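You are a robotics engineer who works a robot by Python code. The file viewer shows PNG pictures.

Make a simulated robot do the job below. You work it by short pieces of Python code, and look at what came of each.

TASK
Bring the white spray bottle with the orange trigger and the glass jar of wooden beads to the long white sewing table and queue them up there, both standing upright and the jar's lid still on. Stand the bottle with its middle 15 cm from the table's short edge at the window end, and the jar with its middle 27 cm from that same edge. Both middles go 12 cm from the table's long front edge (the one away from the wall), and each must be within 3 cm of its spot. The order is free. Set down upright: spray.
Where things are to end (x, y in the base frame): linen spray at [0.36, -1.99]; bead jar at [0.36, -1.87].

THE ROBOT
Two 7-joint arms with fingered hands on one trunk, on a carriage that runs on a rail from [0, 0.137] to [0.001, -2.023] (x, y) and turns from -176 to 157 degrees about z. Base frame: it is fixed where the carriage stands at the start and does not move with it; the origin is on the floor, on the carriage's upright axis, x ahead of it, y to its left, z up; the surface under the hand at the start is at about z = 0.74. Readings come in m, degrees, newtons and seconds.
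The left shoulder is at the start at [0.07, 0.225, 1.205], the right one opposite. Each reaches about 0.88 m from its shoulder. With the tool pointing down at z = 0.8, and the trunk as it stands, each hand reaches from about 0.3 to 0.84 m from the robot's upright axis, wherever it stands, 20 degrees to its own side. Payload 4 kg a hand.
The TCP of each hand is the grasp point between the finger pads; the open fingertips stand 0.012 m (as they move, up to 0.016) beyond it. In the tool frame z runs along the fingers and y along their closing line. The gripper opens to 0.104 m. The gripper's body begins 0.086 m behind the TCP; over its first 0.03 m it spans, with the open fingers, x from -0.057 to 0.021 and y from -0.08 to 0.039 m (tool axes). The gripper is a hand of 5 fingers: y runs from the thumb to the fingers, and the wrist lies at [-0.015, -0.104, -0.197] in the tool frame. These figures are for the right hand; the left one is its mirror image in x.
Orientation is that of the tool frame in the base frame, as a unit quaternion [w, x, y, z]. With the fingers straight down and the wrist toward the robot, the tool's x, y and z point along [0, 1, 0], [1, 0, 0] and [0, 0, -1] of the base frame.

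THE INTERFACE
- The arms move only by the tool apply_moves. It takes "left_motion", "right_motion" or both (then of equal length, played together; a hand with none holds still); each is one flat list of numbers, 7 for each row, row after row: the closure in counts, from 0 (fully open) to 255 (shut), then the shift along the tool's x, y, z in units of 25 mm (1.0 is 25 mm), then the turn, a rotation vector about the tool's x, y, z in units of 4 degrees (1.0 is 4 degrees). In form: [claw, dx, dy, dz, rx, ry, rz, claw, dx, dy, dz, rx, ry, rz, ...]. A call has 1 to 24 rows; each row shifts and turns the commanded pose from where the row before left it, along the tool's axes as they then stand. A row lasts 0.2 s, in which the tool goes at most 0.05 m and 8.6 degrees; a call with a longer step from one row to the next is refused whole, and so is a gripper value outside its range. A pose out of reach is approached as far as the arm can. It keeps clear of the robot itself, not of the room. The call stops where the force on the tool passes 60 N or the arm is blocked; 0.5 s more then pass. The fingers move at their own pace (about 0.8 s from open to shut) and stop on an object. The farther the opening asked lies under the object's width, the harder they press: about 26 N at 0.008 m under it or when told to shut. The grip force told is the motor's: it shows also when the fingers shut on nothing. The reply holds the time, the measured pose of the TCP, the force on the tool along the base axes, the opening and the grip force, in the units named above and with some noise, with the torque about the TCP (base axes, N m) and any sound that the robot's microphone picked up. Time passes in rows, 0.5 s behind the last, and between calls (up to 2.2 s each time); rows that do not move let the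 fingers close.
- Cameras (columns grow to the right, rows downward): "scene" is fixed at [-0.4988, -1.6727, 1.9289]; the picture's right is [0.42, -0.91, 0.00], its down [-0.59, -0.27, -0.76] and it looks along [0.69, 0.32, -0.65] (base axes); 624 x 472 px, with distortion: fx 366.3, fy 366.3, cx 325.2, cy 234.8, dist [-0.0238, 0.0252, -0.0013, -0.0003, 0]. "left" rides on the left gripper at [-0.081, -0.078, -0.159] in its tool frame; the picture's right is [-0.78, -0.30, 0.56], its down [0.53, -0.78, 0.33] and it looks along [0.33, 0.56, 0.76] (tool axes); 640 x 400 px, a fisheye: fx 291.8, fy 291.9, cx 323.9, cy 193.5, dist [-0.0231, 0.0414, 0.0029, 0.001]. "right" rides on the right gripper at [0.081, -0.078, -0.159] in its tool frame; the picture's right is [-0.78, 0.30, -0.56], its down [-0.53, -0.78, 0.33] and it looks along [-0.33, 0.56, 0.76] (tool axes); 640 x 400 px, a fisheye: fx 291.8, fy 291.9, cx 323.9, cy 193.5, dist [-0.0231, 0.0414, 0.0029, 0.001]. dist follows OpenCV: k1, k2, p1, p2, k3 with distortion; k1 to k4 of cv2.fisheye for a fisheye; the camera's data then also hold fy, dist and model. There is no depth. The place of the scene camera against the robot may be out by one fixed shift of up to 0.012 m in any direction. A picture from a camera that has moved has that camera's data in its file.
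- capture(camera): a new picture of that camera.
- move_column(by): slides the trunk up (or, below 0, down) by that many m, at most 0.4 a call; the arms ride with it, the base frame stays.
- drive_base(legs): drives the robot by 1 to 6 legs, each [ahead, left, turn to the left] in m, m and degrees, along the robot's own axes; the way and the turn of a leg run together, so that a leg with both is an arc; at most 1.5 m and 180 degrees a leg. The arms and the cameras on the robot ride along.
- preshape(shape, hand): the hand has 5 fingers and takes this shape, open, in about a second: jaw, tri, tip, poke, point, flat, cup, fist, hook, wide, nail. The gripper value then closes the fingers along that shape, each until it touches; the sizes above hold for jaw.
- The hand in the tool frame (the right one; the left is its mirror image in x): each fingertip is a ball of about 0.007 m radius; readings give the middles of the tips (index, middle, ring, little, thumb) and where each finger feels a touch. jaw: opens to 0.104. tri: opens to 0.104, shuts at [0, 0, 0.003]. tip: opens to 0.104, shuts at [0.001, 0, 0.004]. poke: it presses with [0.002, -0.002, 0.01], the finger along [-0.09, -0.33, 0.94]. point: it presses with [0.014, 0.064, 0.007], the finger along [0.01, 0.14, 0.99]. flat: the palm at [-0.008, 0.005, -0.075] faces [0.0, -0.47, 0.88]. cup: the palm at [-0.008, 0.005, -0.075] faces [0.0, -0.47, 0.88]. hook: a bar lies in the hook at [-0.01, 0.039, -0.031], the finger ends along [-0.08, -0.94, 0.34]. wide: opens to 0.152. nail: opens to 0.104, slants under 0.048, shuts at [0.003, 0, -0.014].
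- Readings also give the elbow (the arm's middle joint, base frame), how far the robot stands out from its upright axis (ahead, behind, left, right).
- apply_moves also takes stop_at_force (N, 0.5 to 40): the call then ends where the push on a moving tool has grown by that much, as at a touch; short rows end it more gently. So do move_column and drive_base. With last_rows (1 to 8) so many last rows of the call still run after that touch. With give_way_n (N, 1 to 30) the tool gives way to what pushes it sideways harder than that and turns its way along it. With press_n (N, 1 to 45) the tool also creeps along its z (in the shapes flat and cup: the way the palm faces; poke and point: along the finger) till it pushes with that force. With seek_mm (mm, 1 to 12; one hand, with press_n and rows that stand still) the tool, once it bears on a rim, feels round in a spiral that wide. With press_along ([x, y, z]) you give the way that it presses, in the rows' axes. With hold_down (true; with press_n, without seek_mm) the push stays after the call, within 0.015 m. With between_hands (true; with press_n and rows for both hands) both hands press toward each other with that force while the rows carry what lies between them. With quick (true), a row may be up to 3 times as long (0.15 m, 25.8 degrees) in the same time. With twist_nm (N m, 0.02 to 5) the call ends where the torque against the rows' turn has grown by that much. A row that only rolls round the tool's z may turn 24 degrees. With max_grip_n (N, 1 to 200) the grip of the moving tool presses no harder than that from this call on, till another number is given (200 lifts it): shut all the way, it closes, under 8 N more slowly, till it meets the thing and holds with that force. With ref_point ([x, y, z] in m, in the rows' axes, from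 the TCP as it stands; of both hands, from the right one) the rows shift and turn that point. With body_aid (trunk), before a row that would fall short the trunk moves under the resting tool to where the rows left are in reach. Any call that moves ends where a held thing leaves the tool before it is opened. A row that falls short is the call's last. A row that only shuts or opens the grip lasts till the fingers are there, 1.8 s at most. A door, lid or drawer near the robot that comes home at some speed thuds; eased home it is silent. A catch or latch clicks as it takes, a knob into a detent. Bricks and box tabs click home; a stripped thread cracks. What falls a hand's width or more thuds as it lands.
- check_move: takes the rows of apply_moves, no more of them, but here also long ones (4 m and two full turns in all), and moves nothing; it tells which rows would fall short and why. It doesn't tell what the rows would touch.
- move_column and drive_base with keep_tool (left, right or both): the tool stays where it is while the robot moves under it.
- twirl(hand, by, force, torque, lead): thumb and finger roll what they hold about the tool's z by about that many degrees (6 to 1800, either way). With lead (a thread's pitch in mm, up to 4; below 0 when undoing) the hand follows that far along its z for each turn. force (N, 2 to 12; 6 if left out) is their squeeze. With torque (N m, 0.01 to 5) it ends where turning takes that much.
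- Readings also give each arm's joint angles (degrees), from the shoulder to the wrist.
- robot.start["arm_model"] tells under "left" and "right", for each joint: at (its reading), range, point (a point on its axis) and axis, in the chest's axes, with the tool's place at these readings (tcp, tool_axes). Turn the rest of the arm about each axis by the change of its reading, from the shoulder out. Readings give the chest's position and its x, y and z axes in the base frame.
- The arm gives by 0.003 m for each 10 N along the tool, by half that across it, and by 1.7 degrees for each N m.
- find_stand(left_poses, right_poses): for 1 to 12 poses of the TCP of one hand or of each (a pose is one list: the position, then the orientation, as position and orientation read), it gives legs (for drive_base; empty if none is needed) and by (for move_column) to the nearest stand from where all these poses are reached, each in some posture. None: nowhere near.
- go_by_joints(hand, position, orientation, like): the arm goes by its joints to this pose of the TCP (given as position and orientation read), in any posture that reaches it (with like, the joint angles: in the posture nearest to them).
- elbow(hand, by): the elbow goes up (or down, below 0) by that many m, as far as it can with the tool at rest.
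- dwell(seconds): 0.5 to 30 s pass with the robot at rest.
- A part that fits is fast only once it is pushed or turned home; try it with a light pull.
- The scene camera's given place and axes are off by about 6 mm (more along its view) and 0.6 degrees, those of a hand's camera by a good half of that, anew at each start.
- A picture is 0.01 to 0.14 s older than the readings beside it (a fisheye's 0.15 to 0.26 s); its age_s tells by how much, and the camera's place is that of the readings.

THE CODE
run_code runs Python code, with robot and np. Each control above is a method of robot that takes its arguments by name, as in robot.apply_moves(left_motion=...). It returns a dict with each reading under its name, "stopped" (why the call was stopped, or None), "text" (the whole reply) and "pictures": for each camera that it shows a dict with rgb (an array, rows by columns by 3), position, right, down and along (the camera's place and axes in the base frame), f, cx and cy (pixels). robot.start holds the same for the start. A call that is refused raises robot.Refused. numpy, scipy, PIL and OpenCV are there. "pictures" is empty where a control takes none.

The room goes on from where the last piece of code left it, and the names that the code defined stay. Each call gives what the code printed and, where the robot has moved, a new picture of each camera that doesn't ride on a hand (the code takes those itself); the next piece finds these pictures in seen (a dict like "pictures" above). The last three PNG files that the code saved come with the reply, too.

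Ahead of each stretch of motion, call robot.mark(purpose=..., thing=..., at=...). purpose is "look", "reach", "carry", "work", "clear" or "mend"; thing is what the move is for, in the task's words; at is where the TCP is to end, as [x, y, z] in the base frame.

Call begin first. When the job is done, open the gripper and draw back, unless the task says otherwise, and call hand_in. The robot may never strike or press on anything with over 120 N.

Request:
begin()

```text
The code runs in /workdir/runs/start0.
t: 0.0
left_position: [0.5949, 0.1883, 1.1427]
left_orientation: [0.0, 0.707, 0.708, 0.001]
left_ft_force: [0.8, -0.1, -0.8]
left_ft_torque: [0.0, -0.04, -0.02]
left_gripper_width: 0.1037
left_grip_force: 0.1
left_shape: jaw
left_fingertips: [[-0.0063, 0.0581, 0.0029], [0.011, 0.0589, 0.0037], [0.0281, 0.0602, 0.0001], [0.0431, 0.0568, -0.0197], [-0.0009, -0.0587, 0.0022]]
left_joint angles: [66.7, 26.5, -30.2, 102.8, 39.6, -113.6, 35.9]
left_elbow: [0.3623, 0.367, 1.1003]
right_position: [0.5279, -0.3644, 1.1675]
right_orientation: [0.0, 0.706, 0.708, -0.001]
right_ft_force: [-0.2, 0.1, 1.4]
right_ft_torque: [-0.01, -0.03, -0.01]
right_gripper_width: 0.1036
right_grip_force: 0.0
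right_shape: jaw
right_fingertips: [[0.0057, 0.0582, 0.0035], [-0.0111, 0.059, 0.0037], [-0.0289, 0.0582, -0.0001], [-0.0434, 0.0576, -0.0189], [0.0006, -0.0586, 0.002]]
right_joint angles: [-14.1, 120.7, 22.8, 108.9, 100.0, -54.2, 34.9]
right_elbow: [0.1294, -0.5153, 1.3771]
trunk travel left (down, up): [-0.7, 0.24]
robot x, y, heading: [-0.0024, -0.0031, 0.0]
stands out: [0.672, 0.228, 0.445, 2.243]
chest position: [0.0001, 0.0004, 1.205]
chest axes: [[1.0, 0.0, 0.0], [0.0, 1.0, 0.0], [0.0, 0.0, 1.0]]
at 0 s; pictures: scene
```

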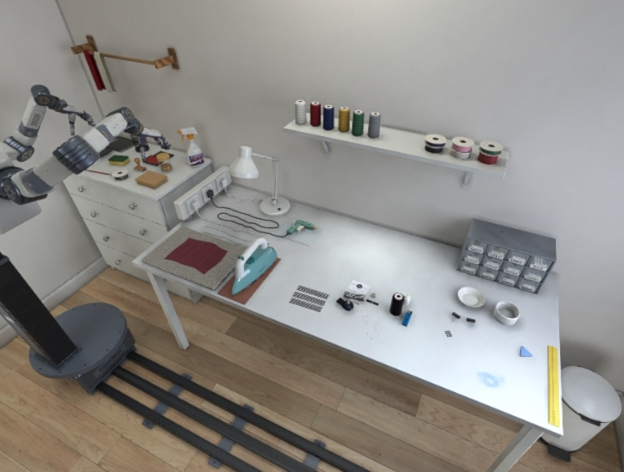

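```python
from PIL import Image
import cv2
print(robot.start.keys())
print(robot.start['text'])
print(robot.start['arm_model'])
P={}
for c in ['scene','left','right']:
    r=robot.capture(camera=c)
    p=r['pictures'][c]; P[c]=p
    print({k:v for k,v in p.items() if k!='rgb'})
Image.fromarray(P['scene']['rgb'][60:260,0:300]).resize((1350,900),Image.BICUBIC).save('s.png')
Image.fromarray(P['left']['rgb']).resize((1280,800),Image.BICUBIC).save('l.png')
Image.fromarray(P['right']['rgb']).resize((1280,800),Image.BICUBIC).save('r.png')
```

```text
dict_keys(['stopped', 'text', 't', 'left_position', 'left_orientation', 'left_ft_force', 'left_ft_torque', 'left_gripper_width', 'left_grip_force', 'left_shape', 'left_fingertips', 'left_joint angles', 'left_elbow', 'right_position', 'right_orientation', 'right_ft_force', 'right_ft_torque', 'right_gripper_width', 'right_grip_force', 'right_shape', 'right_fingertips', 'right_joint angles', 'right_elbow', 'trunk travel left (down, up)', 'robot x, y, heading', 'stands out', 'chest position', 'chest axes', 'pictures', 'arm_model'])
t: 0.0
left_position: [0.5949, 0.1883, 1.1427]
left_orientation: [0.0, 0.707, 0.708, 0.001]
left_ft_force: [0.8, -0.1, -0.8]
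left_ft_torque: [0.0, -0.04, -0.02]
left_gripper_width: 0.1037
left_grip_force: 0.1
left_shape: jaw
left_fingertips: [[-0.0063, 0.0581, 0.0029], [0.011, 0.0589, 0.0037], [0.0281, 0.0602, 0.0001], [0.0431, 0.0568, -0.0197], [-0.0009, -0.0587, 0.0022]]
left_joint angles: [66.7, 26.5, -30.2, 102.8, 39.6, -113.6, 35.9]
left_elbow: [0.3623, 0.367, 1.1003]
right_position: [0.5279, -0.3644, 1.1675]
right_orientation: [0.0, 0.706, 0.708, -0.001]
right_ft_force: [-0.2, 0.1, 1.4]
right_ft_torque: [-0.01, -0.03, -0.01]
right_gripper_width: 0.1036
right_grip_force: 0.0
right_shape: jaw
right_fingertips: [[0.0057, 0.0582, 0.0035], [-0.0111, 0.059, 0.0037], [-0.0289, 0.0582, -0.0001], [-0.0434, 0.0576, -0.0189], [0.0006, -0.0586, 0.002]]
right_joint angles: [-14.1, 120.7, 22.8, 108.9, 100.0, -54.2, 34.9]
right_elbow: [0.1294, -0.5153, 1.3771]
trunk travel left (down, up): [-0.7, 0.24]
robot x, y, heading: [-0.0024, -0.0031, 0.0]
stands out: [0.672, 0.228, 0.445, 2.243]
chest position: [0.0001, 0.0004, 1.205]
chest axes: [[1.0, 0.0, 0.0], [0.0, 1.0, 0.0], [0.0, 0.0, 1.0]]
{'left': {'at': [66.71, 26.53, -30.16, 102.77, 39.61, -113.59, 35.9], 'range': [[-66.0, 170.0], [-23.0, 147.0], [-147.0, 147.0], [2.0, 144.0], [-164.0, 164.0], [-115.0, 115.0], [-172.0, 172.0]], 'point': [[0.07, 0.155, 0.0], [0.07, 0.225, 0.0], [0.1538, 0.2706, -0.0361], [0.3603, 0.3679, -0.1062], [0.4149, 0.3196, -0.0315], [0.4917, 0.2027, 0.1352], [0.5247, 0.2027, 0.0913]], 'axis': [[0.0, -1.0, 0.0], [0.3954, 0.0, 0.9185], [-0.8218, -0.4467, 0.3538], [0.1561, -0.7736, -0.6142], [-0.3528, 0.5371, -0.7662], [-0.4679, -0.8104, -0.3526], [-0.6015, -0.0003, 0.7989]], 'slides': [False, False, False, False, False, False, False], 'tcp': [0.596, 0.1878, -0.0621], 'tool_axes': [[-0.0006, 1.0, 0.0], [1.0, 0.0006, -0.0005], [-0.0005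, 0.0, -1.0]]}, 'right': {'at': [-14.07, 120.74, 22.79, 108.87, 99.98, -54.21, 34.93], 'range': [[-66.0, 170.0], [-23.0, 147.0], [-147.0, 147.0], [2.0, 144.0], [-164.0, 164.0], [-115.0, 115.0], [-172.0, 172.0]], 'point': [[0.07, -0.155, 0.0], [0.07, -0.225, 0.0], [0.0826, -0.3127, 0.0506], [0.1317, -0.5133, 0.1706], [0.2308, -0.4806, 0.1737], [0.4228, -0.3794, 0.1592], [0.4559, -0.3793, 0.1152]], 'axis': [[0.0, -1.0, 0.0], [-0.97, 0.0, 0.2431], [0.1243, -0.8595, 0.4958], [-0.183, 0.4713, 0.8628], [0.8826, 0.4653, -0.0669], [0.4581, -0.8196, 0.3441], [0.6016, 0.0009, -0.7988]], 'slides': [False, False, False, False, False, False, False], 'tcp': [0.5272, -0.3642, -0.0381], 'tool_axes': [[-0.0009, 1.0, 0.0005], [1.0, 0.0009, -0.0003], [-0.0003, 0.0005, -1.0]]}}
{'position': array([-0.4988, -1.6727,  1.9289]), 'right': array([ 0.4162, -0.9093,  0.    ]), 'down': array([-0.5913, -0.2706, -0.7597]), 'along': array([ 0.6908,  0.3162, -0.6503]), 'f': 366.3, 'cx': 325.2, 'cy': 234.8, 'fy': 366.3, 'dist': array([-0.0238,  0.0252, -0.0013, -0.0003,  0.    ]), 'model': 'radial', 'age_s': 0.023}
{'position': array([0.5187, 0.1055, 1.3015]), 'right': array([-0.2964, -0.7759, -0.5569]), 'down': array([-0.7766,  0.5352, -0.3323]), 'along': array([ 0.5559,  0.334 , -0.7612]), 'f': 291.8, 'cx': 323.9, 'cy': 193.5, 'fy': 291.9, 'dist': array([-0.0231,  0.0414,  0.0029,  0.001 ]), 'model': 'fisheye', 'age_s': 0.212}
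{'position': array([ 0.4482, -0.2838,  1.3257]), 'right': array([ 0.2978, -0.7759,  0.5562]), 'down': array([-0.7761, -0.5361, -0.3322]), 'along': array([ 0.5559, -0.3328, -0.7618]), 'f': 291.8, 'cx': 323.9, 'cy': 193.5, 'fy': 291.9, 'dist': array([-0.0231,  0.0414,  0.0029,  0.001 ]), 'model': 'fisheye', 'age_s': 0.23}
at 0 s; pictures: s.png, l.png, r.png
```

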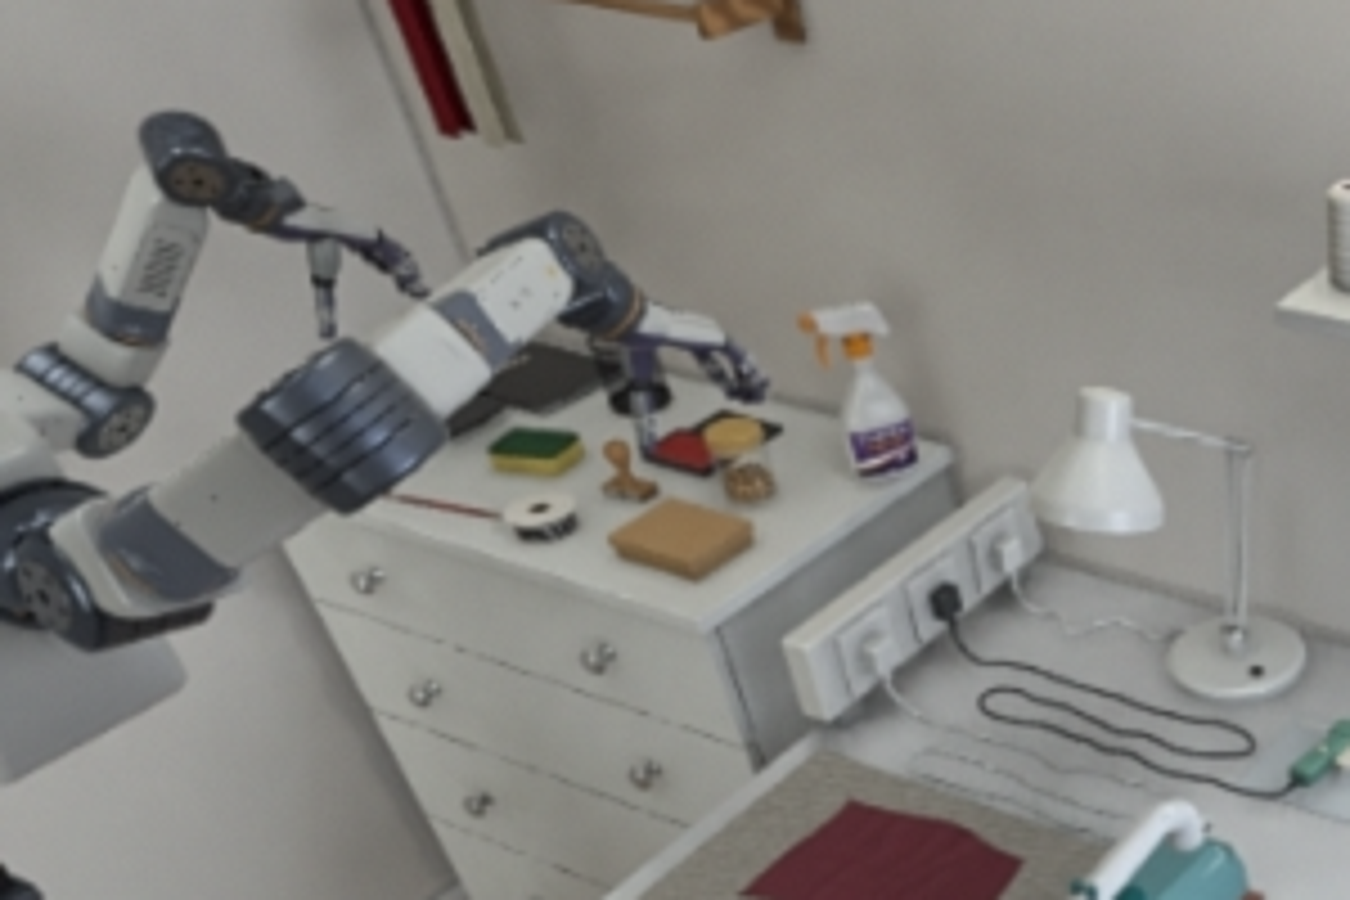

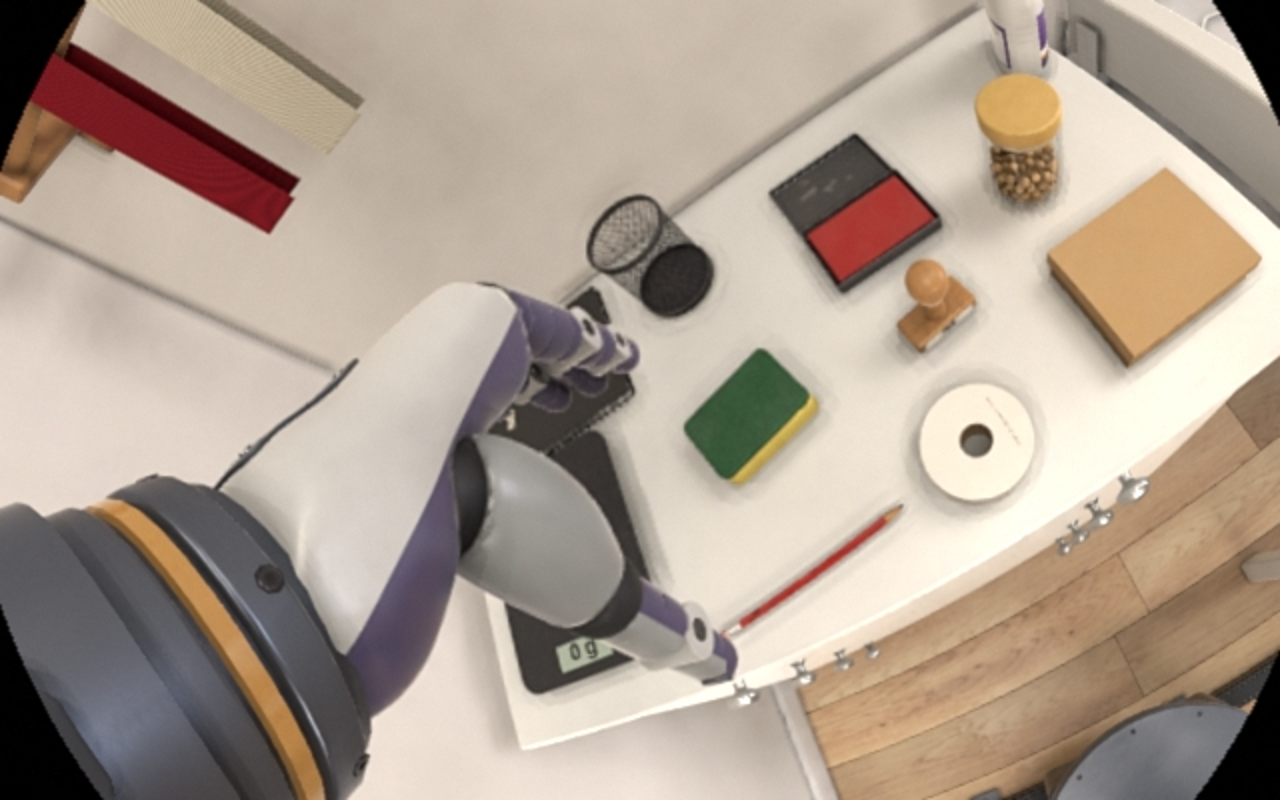

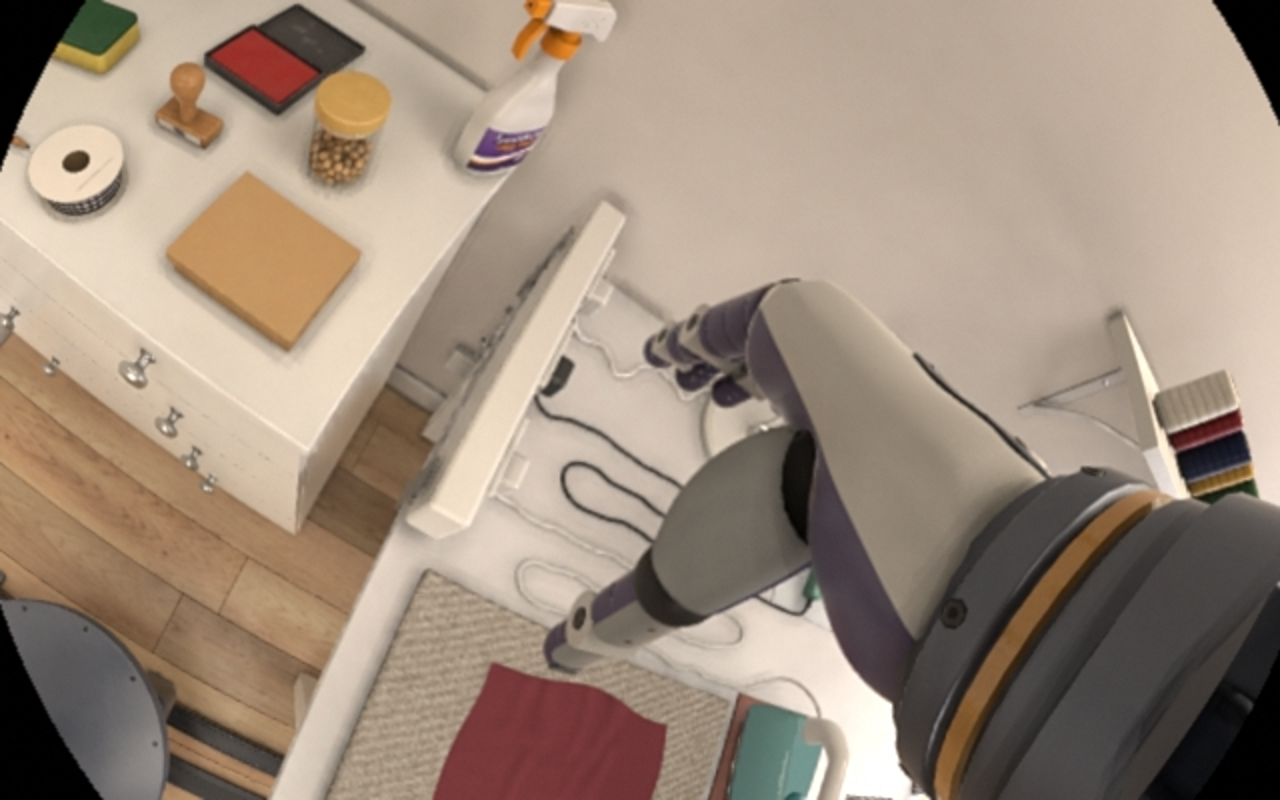

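```python
from scipy.spatial.transform import Rotation as Rot
from PIL import ImageDraw
def Kof(p): return np.array([[p['f'],0,p['cx']],[0,p['fy'],p['cy']],[0,0,1.]])
def Rof(p): return np.array([p['right'],p['down'],p['along']]).T
def ray(p,u,v):
    pt=np.array([[[u,v]]],float)
    if p['model']=='fisheye':
        xd=(u-p['cx'])/p['f']; yd=(v-p['cy'])/p['fy']; td=np.hypot(xd,yd); k=p['dist']; t=td
        for _ in range(30):
            f=t*(1+k[0]*t**2+k[1]*t**4+k[2]*t**6+k[3]*t**8)-td
            df=1+3*k[0]*t**2+5*k[1]*t**4+7*k[2]*t**6+9*k[3]*t**8
            t-=f/df
        d=np.array([np.sin(t)*xd/td,np.sin(t)*yd/td,np.cos(t)])
    else:
        n=cv2.undistortPoints(pt,Kof(p),np.array(p['dist']))[0,0]; d=np.array([n[0],n[1],1.])
    d=Rof(p)@d
    return np.array(p['position']),d/np.linalg.norm(d)
def proj(p,X):
    X=np.atleast_2d(X); c=(X-p['position'])@Rof(p)
    if p['model']=='fisheye':
        r=np.hypot(c[:,0],c[:,1]); t=np.arctan2(r,c[:,2]); k=p['dist']
        td=t*(1+k[0]*t**2+k[1]*t**4+k[2]*t**6+k[3]*t**8)
        return np.stack([p['cx']+p['f']*td*c[:,0]/r,p['cy']+p['fy']*td*c[:,1]/r],1)
    return cv2.projectPoints(c,np.zeros(3),np.zeros(3),Kof(p),np.array(p['dist']))[0][:,0]
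def tri(obs):
    A=np.zeros((3,3));b=np.zeros(3);rs=[]
    for p,u,v in obs:
        o,d=ray(p,u,v);M=np.eye(3)-np.outer(d,d);A+=M;b+=M@o;rs.append((o,M))
    X=np.linalg.solve(A,b)
    return X.round(4),[round(float(np.linalg.norm(M@(X-o))),4) for o,M in rs]
def onz(p,u,v,z):
    o,d=ray(p,u,v);return (o+d*(z-o[2])/d[2]).round(4)
def crop(p,u0,v0,u1,v1,s,name,pts=None,step=10,lines=None):
    im=Image.fromarray(p['rgb'][v0:v1,u0:u1]).resize(((u1-u0)*s,(v1-v0)*s),Image.BICUBIC)
    d=ImageDraw.Draw(im)
    for u in range((u0//step+1)*step,u1,step):
        x=(u-u0+.5)*s; d.line([x,0,x,8],fill=(255,0,0)); d.text((x-8,10),str(u),fill=(255,0,0))
    for v in range((v0//step+1)*step,v1,step):
        y=(v-v0+.5)*s; d.line([0,y,8,y],fill=(255,0,0)); d.text((10,y-5),str(v),fill=(255,0,0))
    if pts is not None:
        for u,v in proj(p,pts):
            x=(u-u0+.5)*s;y=(v-v0+.5)*s; d.ellipse([x-1.5,y-1.5,x+1.5,y+1.5],fill=(0,200,255))
    im.save(name)
# average several frames to reduce grain
def avg(c,n=6):
    ps=[robot.capture(camera=c)['pictures'][c] for _ in range(n)]
    p=dict(ps[-1]); p['rgb']=np.mean([q['rgb'] for q in ps],0).round().astype(np.uint8)
    for k in ['position','right','down','along']: p[k]=np.mean([q[k] for q in ps],0)
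    return p
S0=avg('scene');L0=avg('left');R0=avg('right')
crop(S0,120,115,220,205,10,'s.png')
crop(L0,440,0,640,190,5,'l.png')
crop(R0,130,0,330,120,7,'r.png')
```

```text
at 0 s; pictures: s.png, l.png, r.png
```

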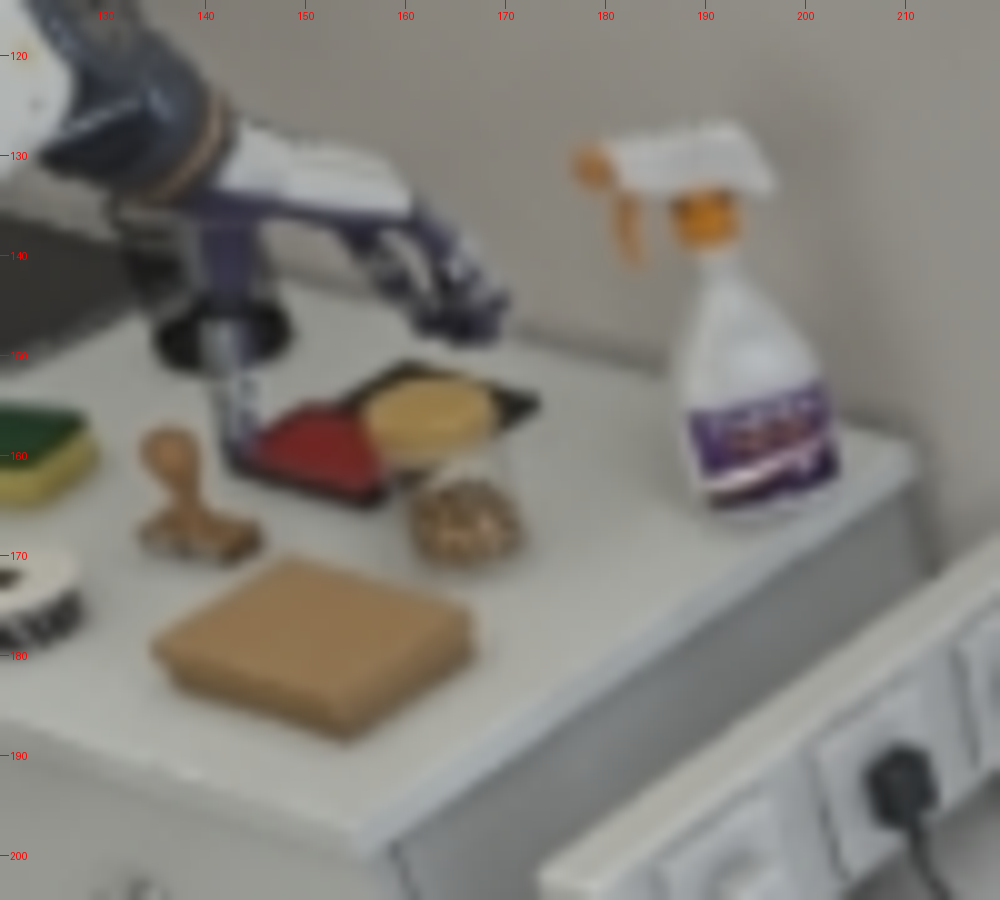

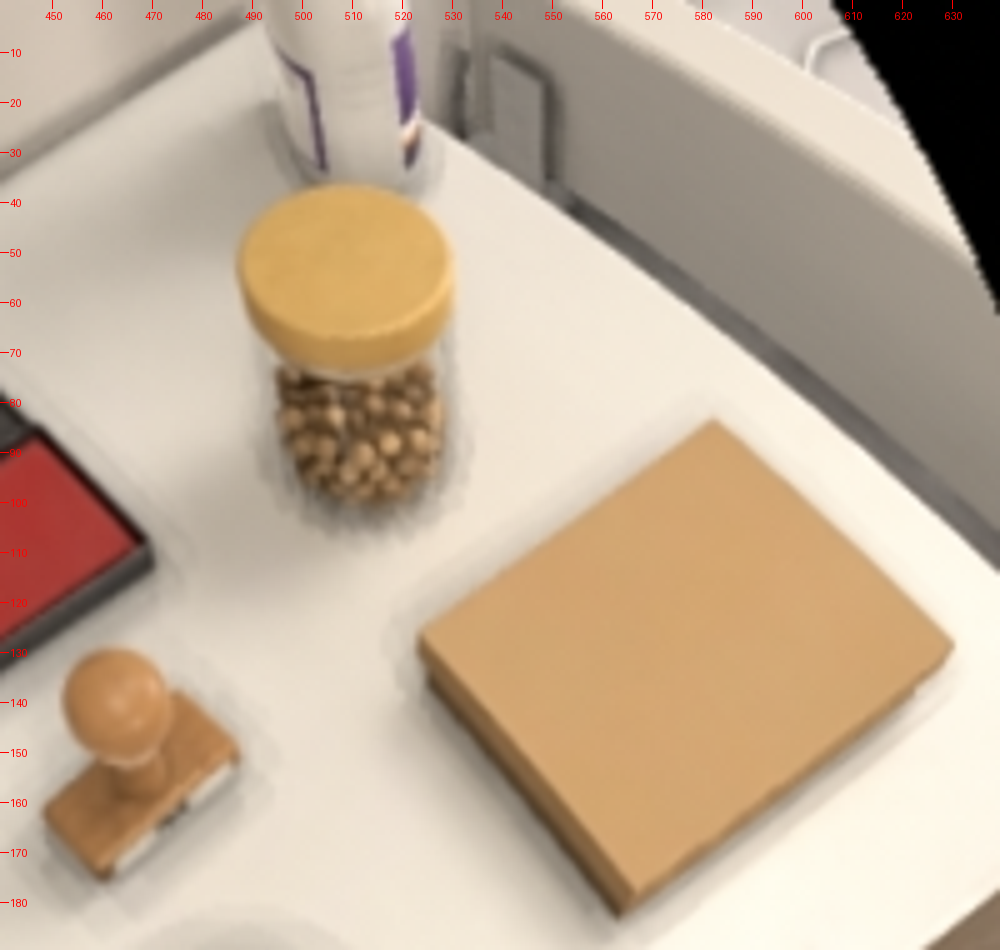

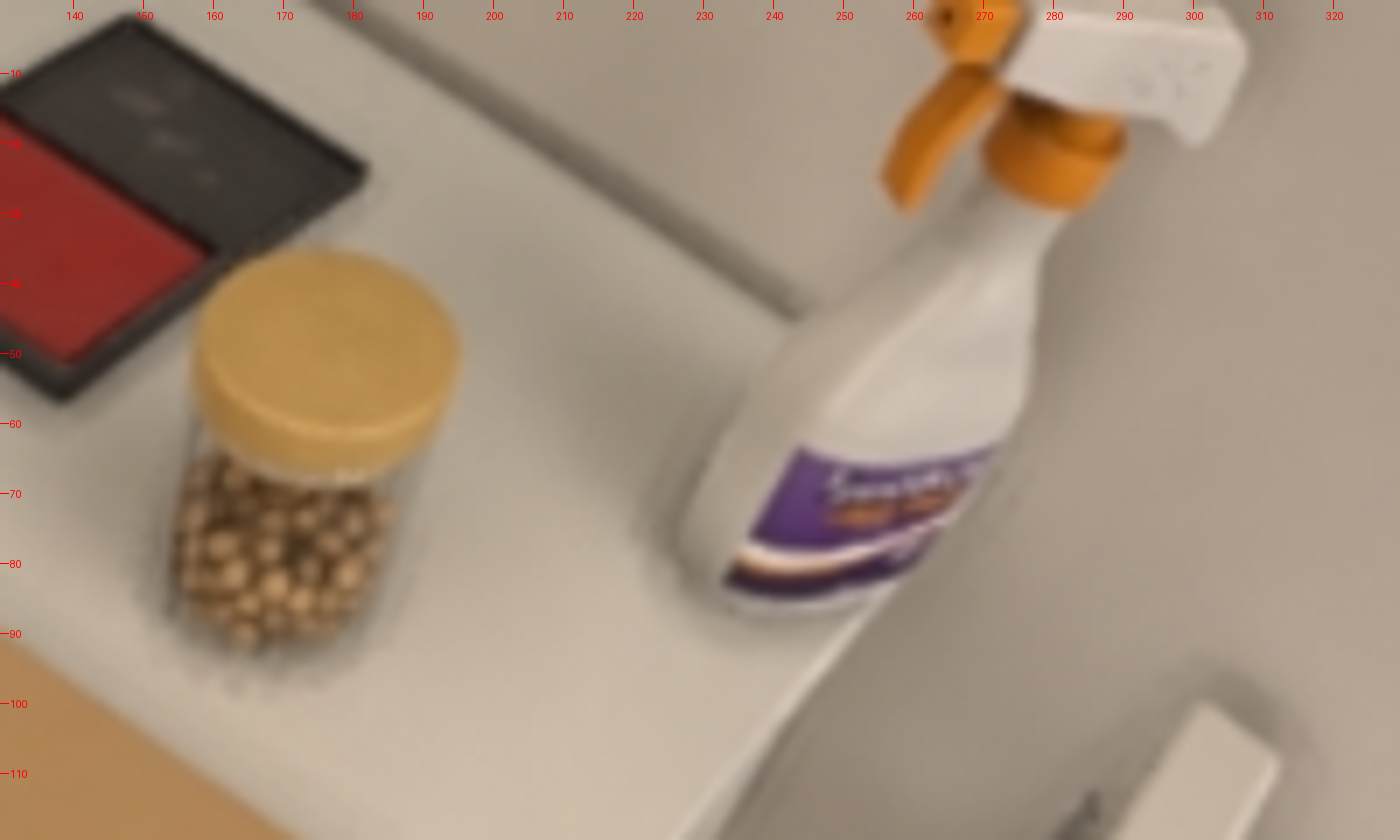

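```python
def T(name,l=None,r=None,s=None):
    obs=[(p,*q) for p,q in ((L0,l),(R0,r),(S0,s)) if q is not None]
    print(name,tri(obs))
    if l and r and s: print('   LR',tri(obs[:2]))
T('lid top',(508.5,51.5),(176.3,48.2),(162.5,155.7))
T('box c1',(582,83.5),(179.7,126.5),(166.5,175.5))
T('box c2',(523,127.5),(123.5,86),(148.5,170.3))
T('box c3',(566.5,178),(83,125.5),(134.7,179))
T('box c4',(630,128.5),(143.5,172),(153.5,185.5))
T('stamp knob',(462.5,140.5),(93.5,40),(136.5,160))
T('pad corner',(470,111),(138,56.5),(157,165))
T('pad far corner',(428.5,67.5),(182,24),(173.5,154.7))
T('spool hole',(488,220),(37.7,80),(120,172.3))
T('collar',None,(280,21),(190,136.2))
T('nozzle',None,(264.5,2),(177.5,130.8))
T('trigger end',None,(258,28.5),(182.8,140.8))
T('head back low',None,(300,20),(196.5,133.5))
T('label tl',None,(243.5,63.5),(188.5,155.7))
T('label bl',(521,33),(232.5,82.5),(190.5,164.8))
T('dresser corner',None,(152,223.5),(155.5,197.5))
T('strip top far',None,(301.5,100),(225,166))
T('strip top near',None,(204,258),(173.7,202))
crop(S0,400,270,600,470,5,'s.png')
Image.fromarray(S0['rgb']).resize((1248,944),Image.BICUBIC).save('s2.png')
```

```text
lid top (array([ 0.7827, -0.1012,  0.9599]), [0.007, 0.0065, 0.0114])
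   LR (array([ 0.7804, -0.1003,  0.9708]), [0.001, 0.001])
box c1 (array([ 0.7012, -0.1855,  0.8969]), [0.0063, 0.0046, 0.0092])
   LR (array([ 0.7012, -0.1845,  0.9061]), [0.001, 0.001])
box c2 (array([ 0.7026, -0.0547,  0.8954]), [0.0048, 0.0054, 0.0087])
   LR (array([ 0.7028, -0.0554,  0.9039]), [0.0003, 0.0003])
box c3 (array([ 0.6027, -0.0556,  0.8951]), [0.0049, 0.0055, 0.0076])
   LR (array([ 0.6034, -0.0562,  0.9051]), [0.0001, 0.0001])
box c4 (array([ 0.6015, -0.1867,  0.8921]), [0.0074, 0.0061, 0.0089])
   LR (array([ 0.6016, -0.1844,  0.9056]), [0.0014, 0.0014])
stamp knob (array([0.7236, 0.0416, 0.9274]), [0.0062, 0.005, 0.0097])
   LR (array([0.7236, 0.0396, 0.9364]), [0.0009, 0.0009])
pad corner (array([ 0.7953, -0.0129,  0.8701]), [0.0064, 0.0054, 0.0077])
   LR (array([ 0.7911, -0.0134,  0.8822]), [0.0022, 0.0022])
pad far corner (array([ 0.9329, -0.014 ,  0.8737]), [0.0064, 0.0071, 0.0118])
   LR (array([ 0.9283, -0.0146,  0.8861]), [0.0002, 0.0002])
spool hole (array([0.6186, 0.0722, 0.8944]), [0.004, 0.0054, 0.006])
   LR (array([0.618 , 0.0698, 0.905 ]), [0.0001, 0.0001])
collar (array([ 0.9079, -0.2096,  1.0365]), [0.0063, 0.0063])
nozzle (array([ 0.8586, -0.1794,  1.0812]), [0.0046, 0.0046])
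trigger end (array([ 0.868 , -0.1902,  1.0229]), [0.0064, 0.0064])
head back low (array([ 0.934 , -0.2358,  1.0471]), [0.007, 0.007])
label tl (array([ 0.8748, -0.1973,  0.9303]), [0.0068, 0.0068])
label bl (array([ 0.8656, -0.2031,  0.8821]), [0.0062, 0.0056, 0.0096])
   LR (array([ 0.862 , -0.2009,  0.8931]), [0.0008, 0.0008])
dresser corner (array([ 0.5527, -0.2314,  0.851 ]), [0.0025, 0.0025])
strip top far (array([ 0.9875, -0.3465,  0.8416]), [0.0074, 0.0074])
strip top near (array([ 0.5575, -0.3374,  0.8463]), [0.0053, 0.0053])
at 0 s; pictures: s.png, s2.png
```

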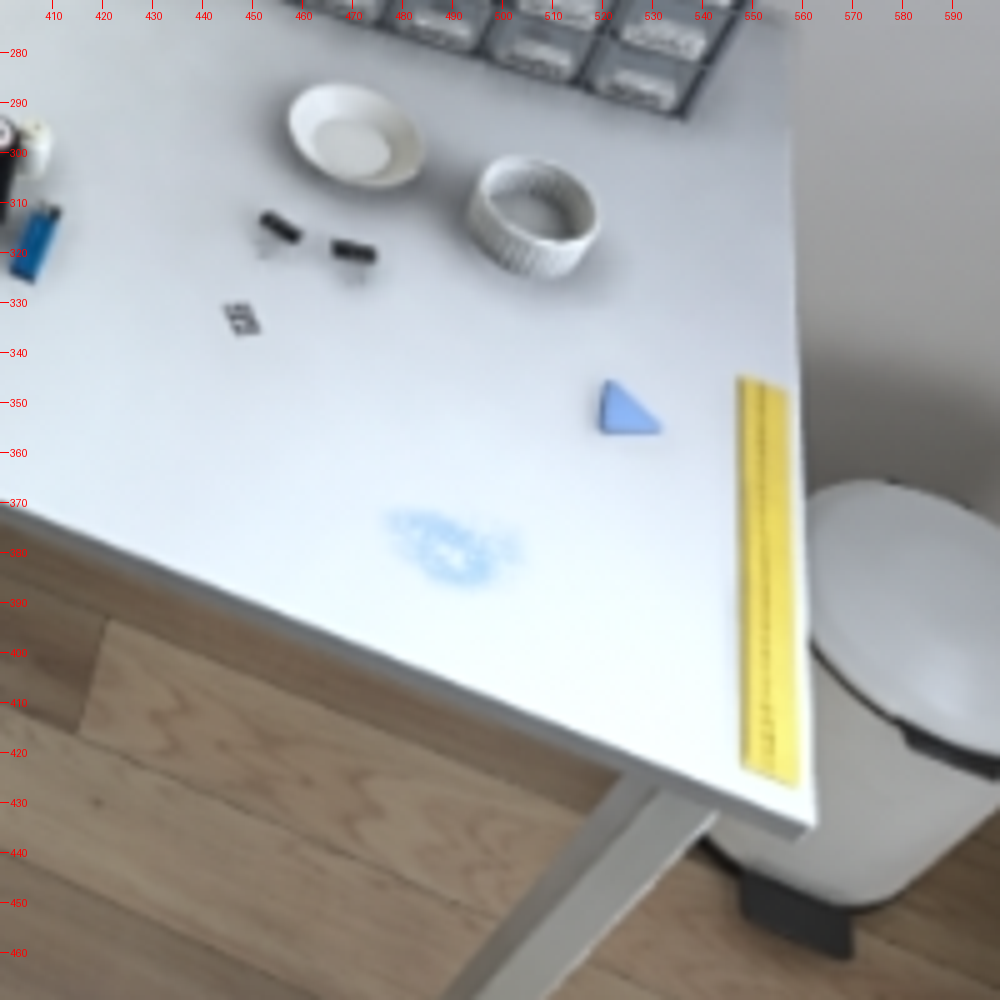

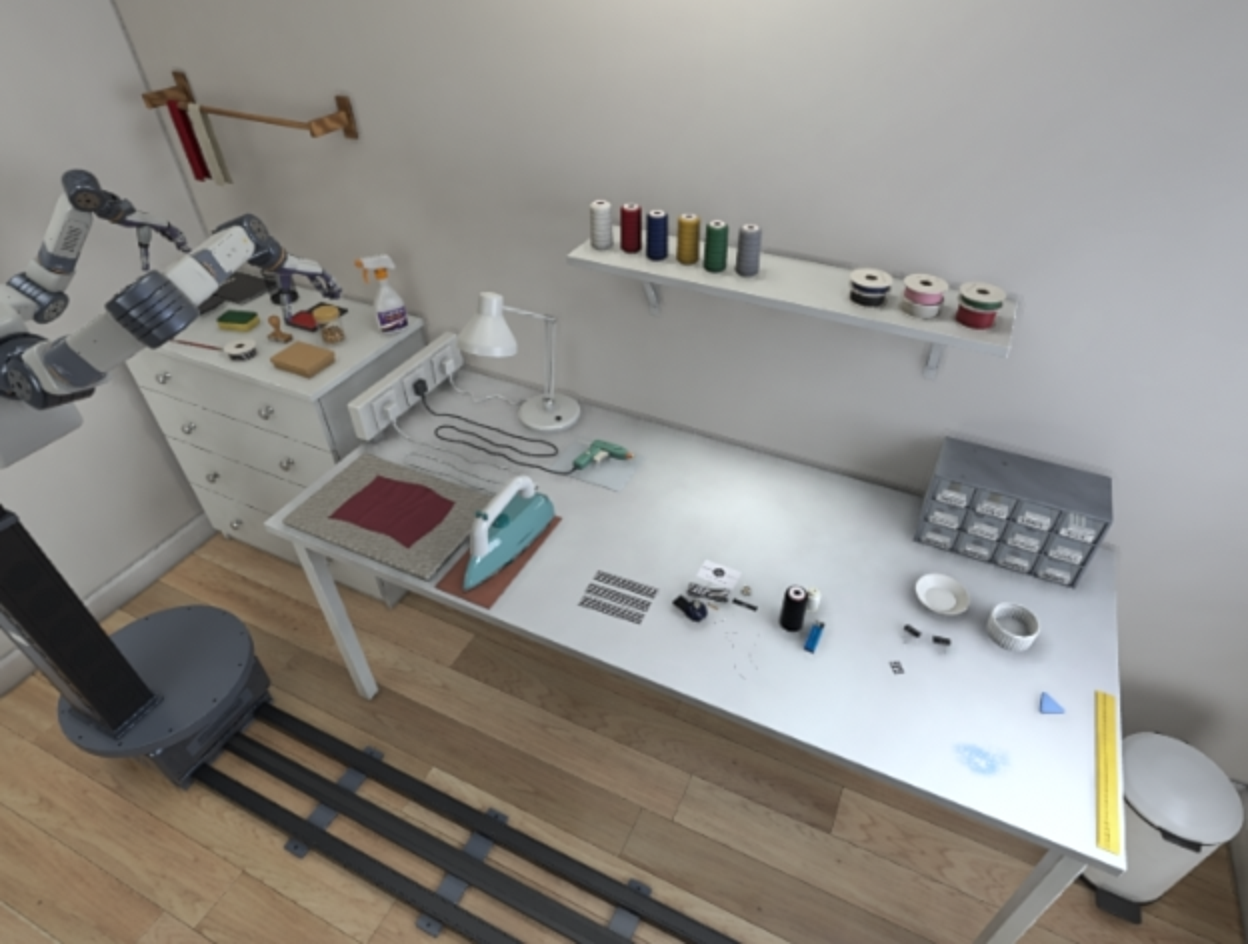

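```python
from scipy.optimize import least_squares
pairs=[((508.5,51.5),(176.3,48.2),(162.5,155.7)),((582,83.5),(179.7,126.5),(166.5,175.5)),((523,127.5),(123.5,86),(148.5,170.3)),((566.5,178),(83,125.5),(134.7,179)),((630,128.5),(143.5,172),(153.5,185.5)),((462.5,140.5),(93.5,40),(136.5,160)),((428.5,67.5),(182,24),(173.5,154.7)),((488,220),(37.7,80),(120,172.3)),((521,33),(232.5,82.5),(190.5,164.8))]
Xs=np.array([tri([(L0,*a),(R0,*b)])[0] for a,b,c in pairs]); uv=np.array([c for a,b,c in pairs])
def adj(p,x):
    q=dict(p);R=Rot.from_rotvec(x[:3]).as_matrix()
    for k in ['right','down','along']: q[k]=R@p[k]
    q['position']=p['position']+x[3:6]; return q
f=lambda x: np.r_[((proj(adj(S0,x),Xs)-uv)/0.7).ravel(),x[:3]/0.007,x[3:]/0.007]
sx=least_squares(f,np.zeros(6)).x; print(sx,np.degrees(sx[:3]))
S1=adj(S0,sx); print((proj(S1,Xs)-uv).round(1))
def T(name,l=None,r=None,s=None):
    obs=[(p,*q) for p,q in ((L0,l),(R0,r),(S1,s)) if q is not None]
    print(name,tri(obs))
T('collar',None,(280,21),(190,136.2))
T('nozzle',None,(264.5,2),(177.5,130.8))
T('trigger end',None,(258,28.5),(182.8,140.8))
T('head back low',None,(300,20),(196.5,133.5))
T('head back top',None,(305,3),(193,127))
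T('label tl',None,(243.5,63.5),(188.5,155.7))
T('dresser corner',None,(152,223.5),(155.5,197.5))
T('strip top far',None,(301.5,100),(225,166))
T('strip top near',None,(204,258),(173.7,202))
T('mat corner',None,(214,285),(183,226))
T('cloth corner',None,(246,331.5),(188.5,237.5))
for nm,q in [('near right',(562.3,434.3)),('near left',(132.5,262)),('far right',(557.5,273)),('edge',(400,369)),('blue',(490,379))]:
    print(nm,onz(S0,*q,0.74),onz(S1,*q,0.74))
T('pencil tip',(451,253),(14,72.5),None)
print('dresser L corner',onz(L0,261,374,0.88), onz(L0,490,3,0.88))
crop(S1,120,115,220,205,10,'s.png')
```

```text
[ 0.00182118 -0.00729349  0.00073517  0.00281397  0.00254267  0.00194892] [ 0.10434586 -0.41788607  0.04212188]
[[-0.5 -0.5]
 [ 0.2  0.1]
 [ 0.6  0.4]
 [ 0.4  0.2]
 [-0.5 -0.8]
 [ 0.7  0.2]
 [-0.5 -0.3]
 [ 0.1  0.5]
 [-0.7  0. ]]
collar (array([ 0.9061, -0.2104,  1.0476]), [0.0022, 0.0022])
nozzle (array([ 0.857 , -0.1805,  1.0918]), [0.0037, 0.0037])
trigger end (array([ 0.8646, -0.1923,  1.0354]), [0.0018, 0.0018])
head back low (array([ 0.9334, -0.2357,  1.0574]), [0.0016, 0.0016])
head back top (array([ 0.9301, -0.2248,  1.0937]), [0.0021, 0.0021])
label tl (array([ 0.8693, -0.2006,  0.9458]), [0.0011, 0.0011])
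dresser corner (array([ 0.5513, -0.2353,  0.8709]), [0.001, 0.001])
strip top far (array([ 0.9845, -0.3464,  0.8556]), [0.0012, 0.0012])
strip top near (array([ 0.5575, -0.3378,  0.8636]), [0.0095, 0.0095])
mat corner (array([ 0.5371, -0.3879,  0.7456]), [0.001, 0.001])
cloth corner (array([ 0.4759, -0.4825,  0.7514]), [0.0028, 0.0028])
near right [ 0.2113 -2.1456  0.74  ] [ 0.2269 -2.1429  0.74  ]
near left [ 0.2182 -0.3676  0.74  ] [ 0.2346 -0.3517  0.74  ]
far right [ 0.9564 -2.1491  0.74  ] [ 0.9828 -2.1481  0.74  ]
edge [ 0.2151 -1.6344  0.74  ] [ 0.2309 -1.6289  0.74  ]
blue [ 0.3066 -1.9264  0.74  ] [ 0.3234 -1.9227  0.74  ]
pencil tip (array([0.6118, 0.1379, 0.8808]), [0.0001, 0.0001])
dresser L corner [0.5512 0.5554 0.88  ] [ 0.9938 -0.2366  0.88  ]
at 0 s; pictures: s.png
```

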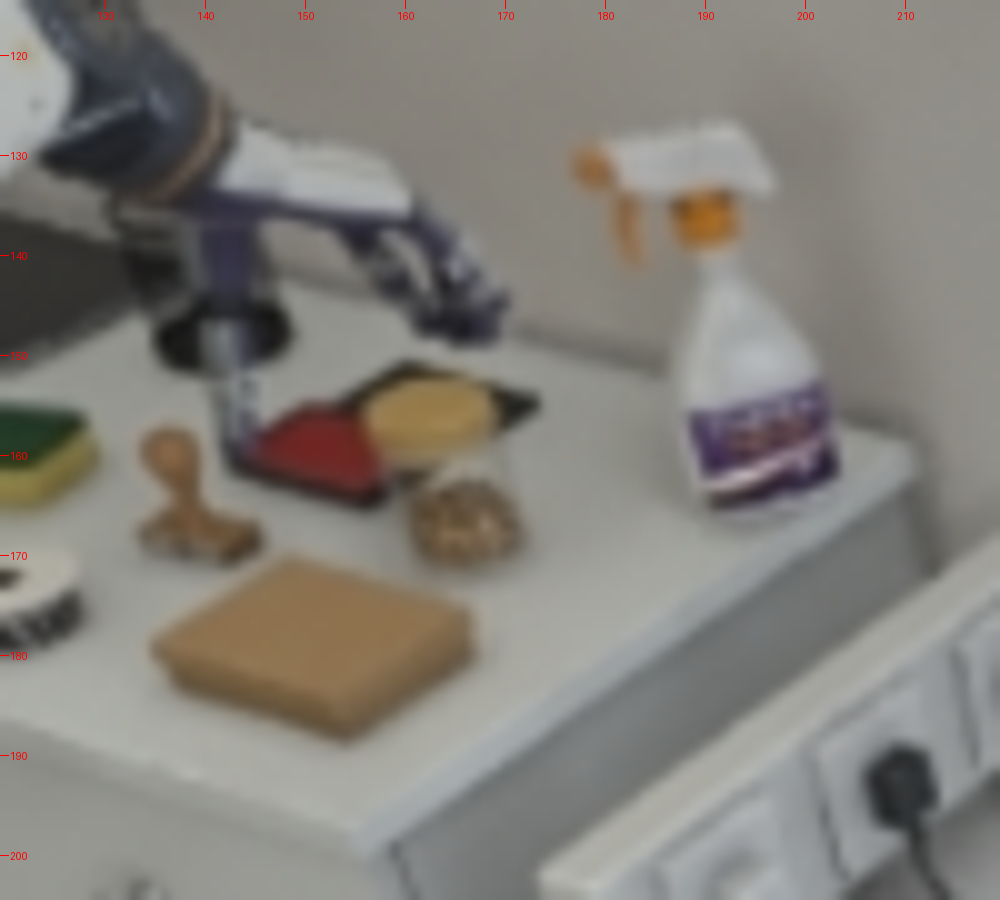

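```python
def ring(c,z,a,b=None,yaw=0,n=40,e=2):
    b=a if b is None else b
    t=np.linspace(0,2*np.pi,n,endpoint=False); cs,sn=np.cos(np.radians(yaw)),np.sin(np.radians(yaw))
    x=a*np.sign(np.cos(t))*np.abs(np.cos(t))**(2/e);y=b*np.sign(np.sin(t))*np.abs(np.sin(t))**(2/e)
    return np.stack([c[0]+cs*x-sn*y,c[1]+sn*x+cs*y,np.full(n,z)],1)
J=(0.7805,-0.1003); B=(0.902,-0.207)
jar=np.vstack([ring(J,0.971,0.032),ring(J,0.955,0.032),ring(J,0.878,0.030)])
bot=np.vstack([ring(B,0.880,0.043,0.027,-32),ring(B,0.947,0.043,0.027,-32),ring(B,0.97,0.043,0.027,-32),ring(B,1.04,0.016),ring(B,1.056,0.016)])
pts=np.vstack([jar,bot])
crop(S1,150,120,215,180,14,'s.png',pts)
crop(L0,460,0,570,115,8,'l.png',pts)
crop(R0,140,0,320,110,8,'r.png',pts)
```

```text
at 0 s; pictures: s.png, l.png, r.png
```

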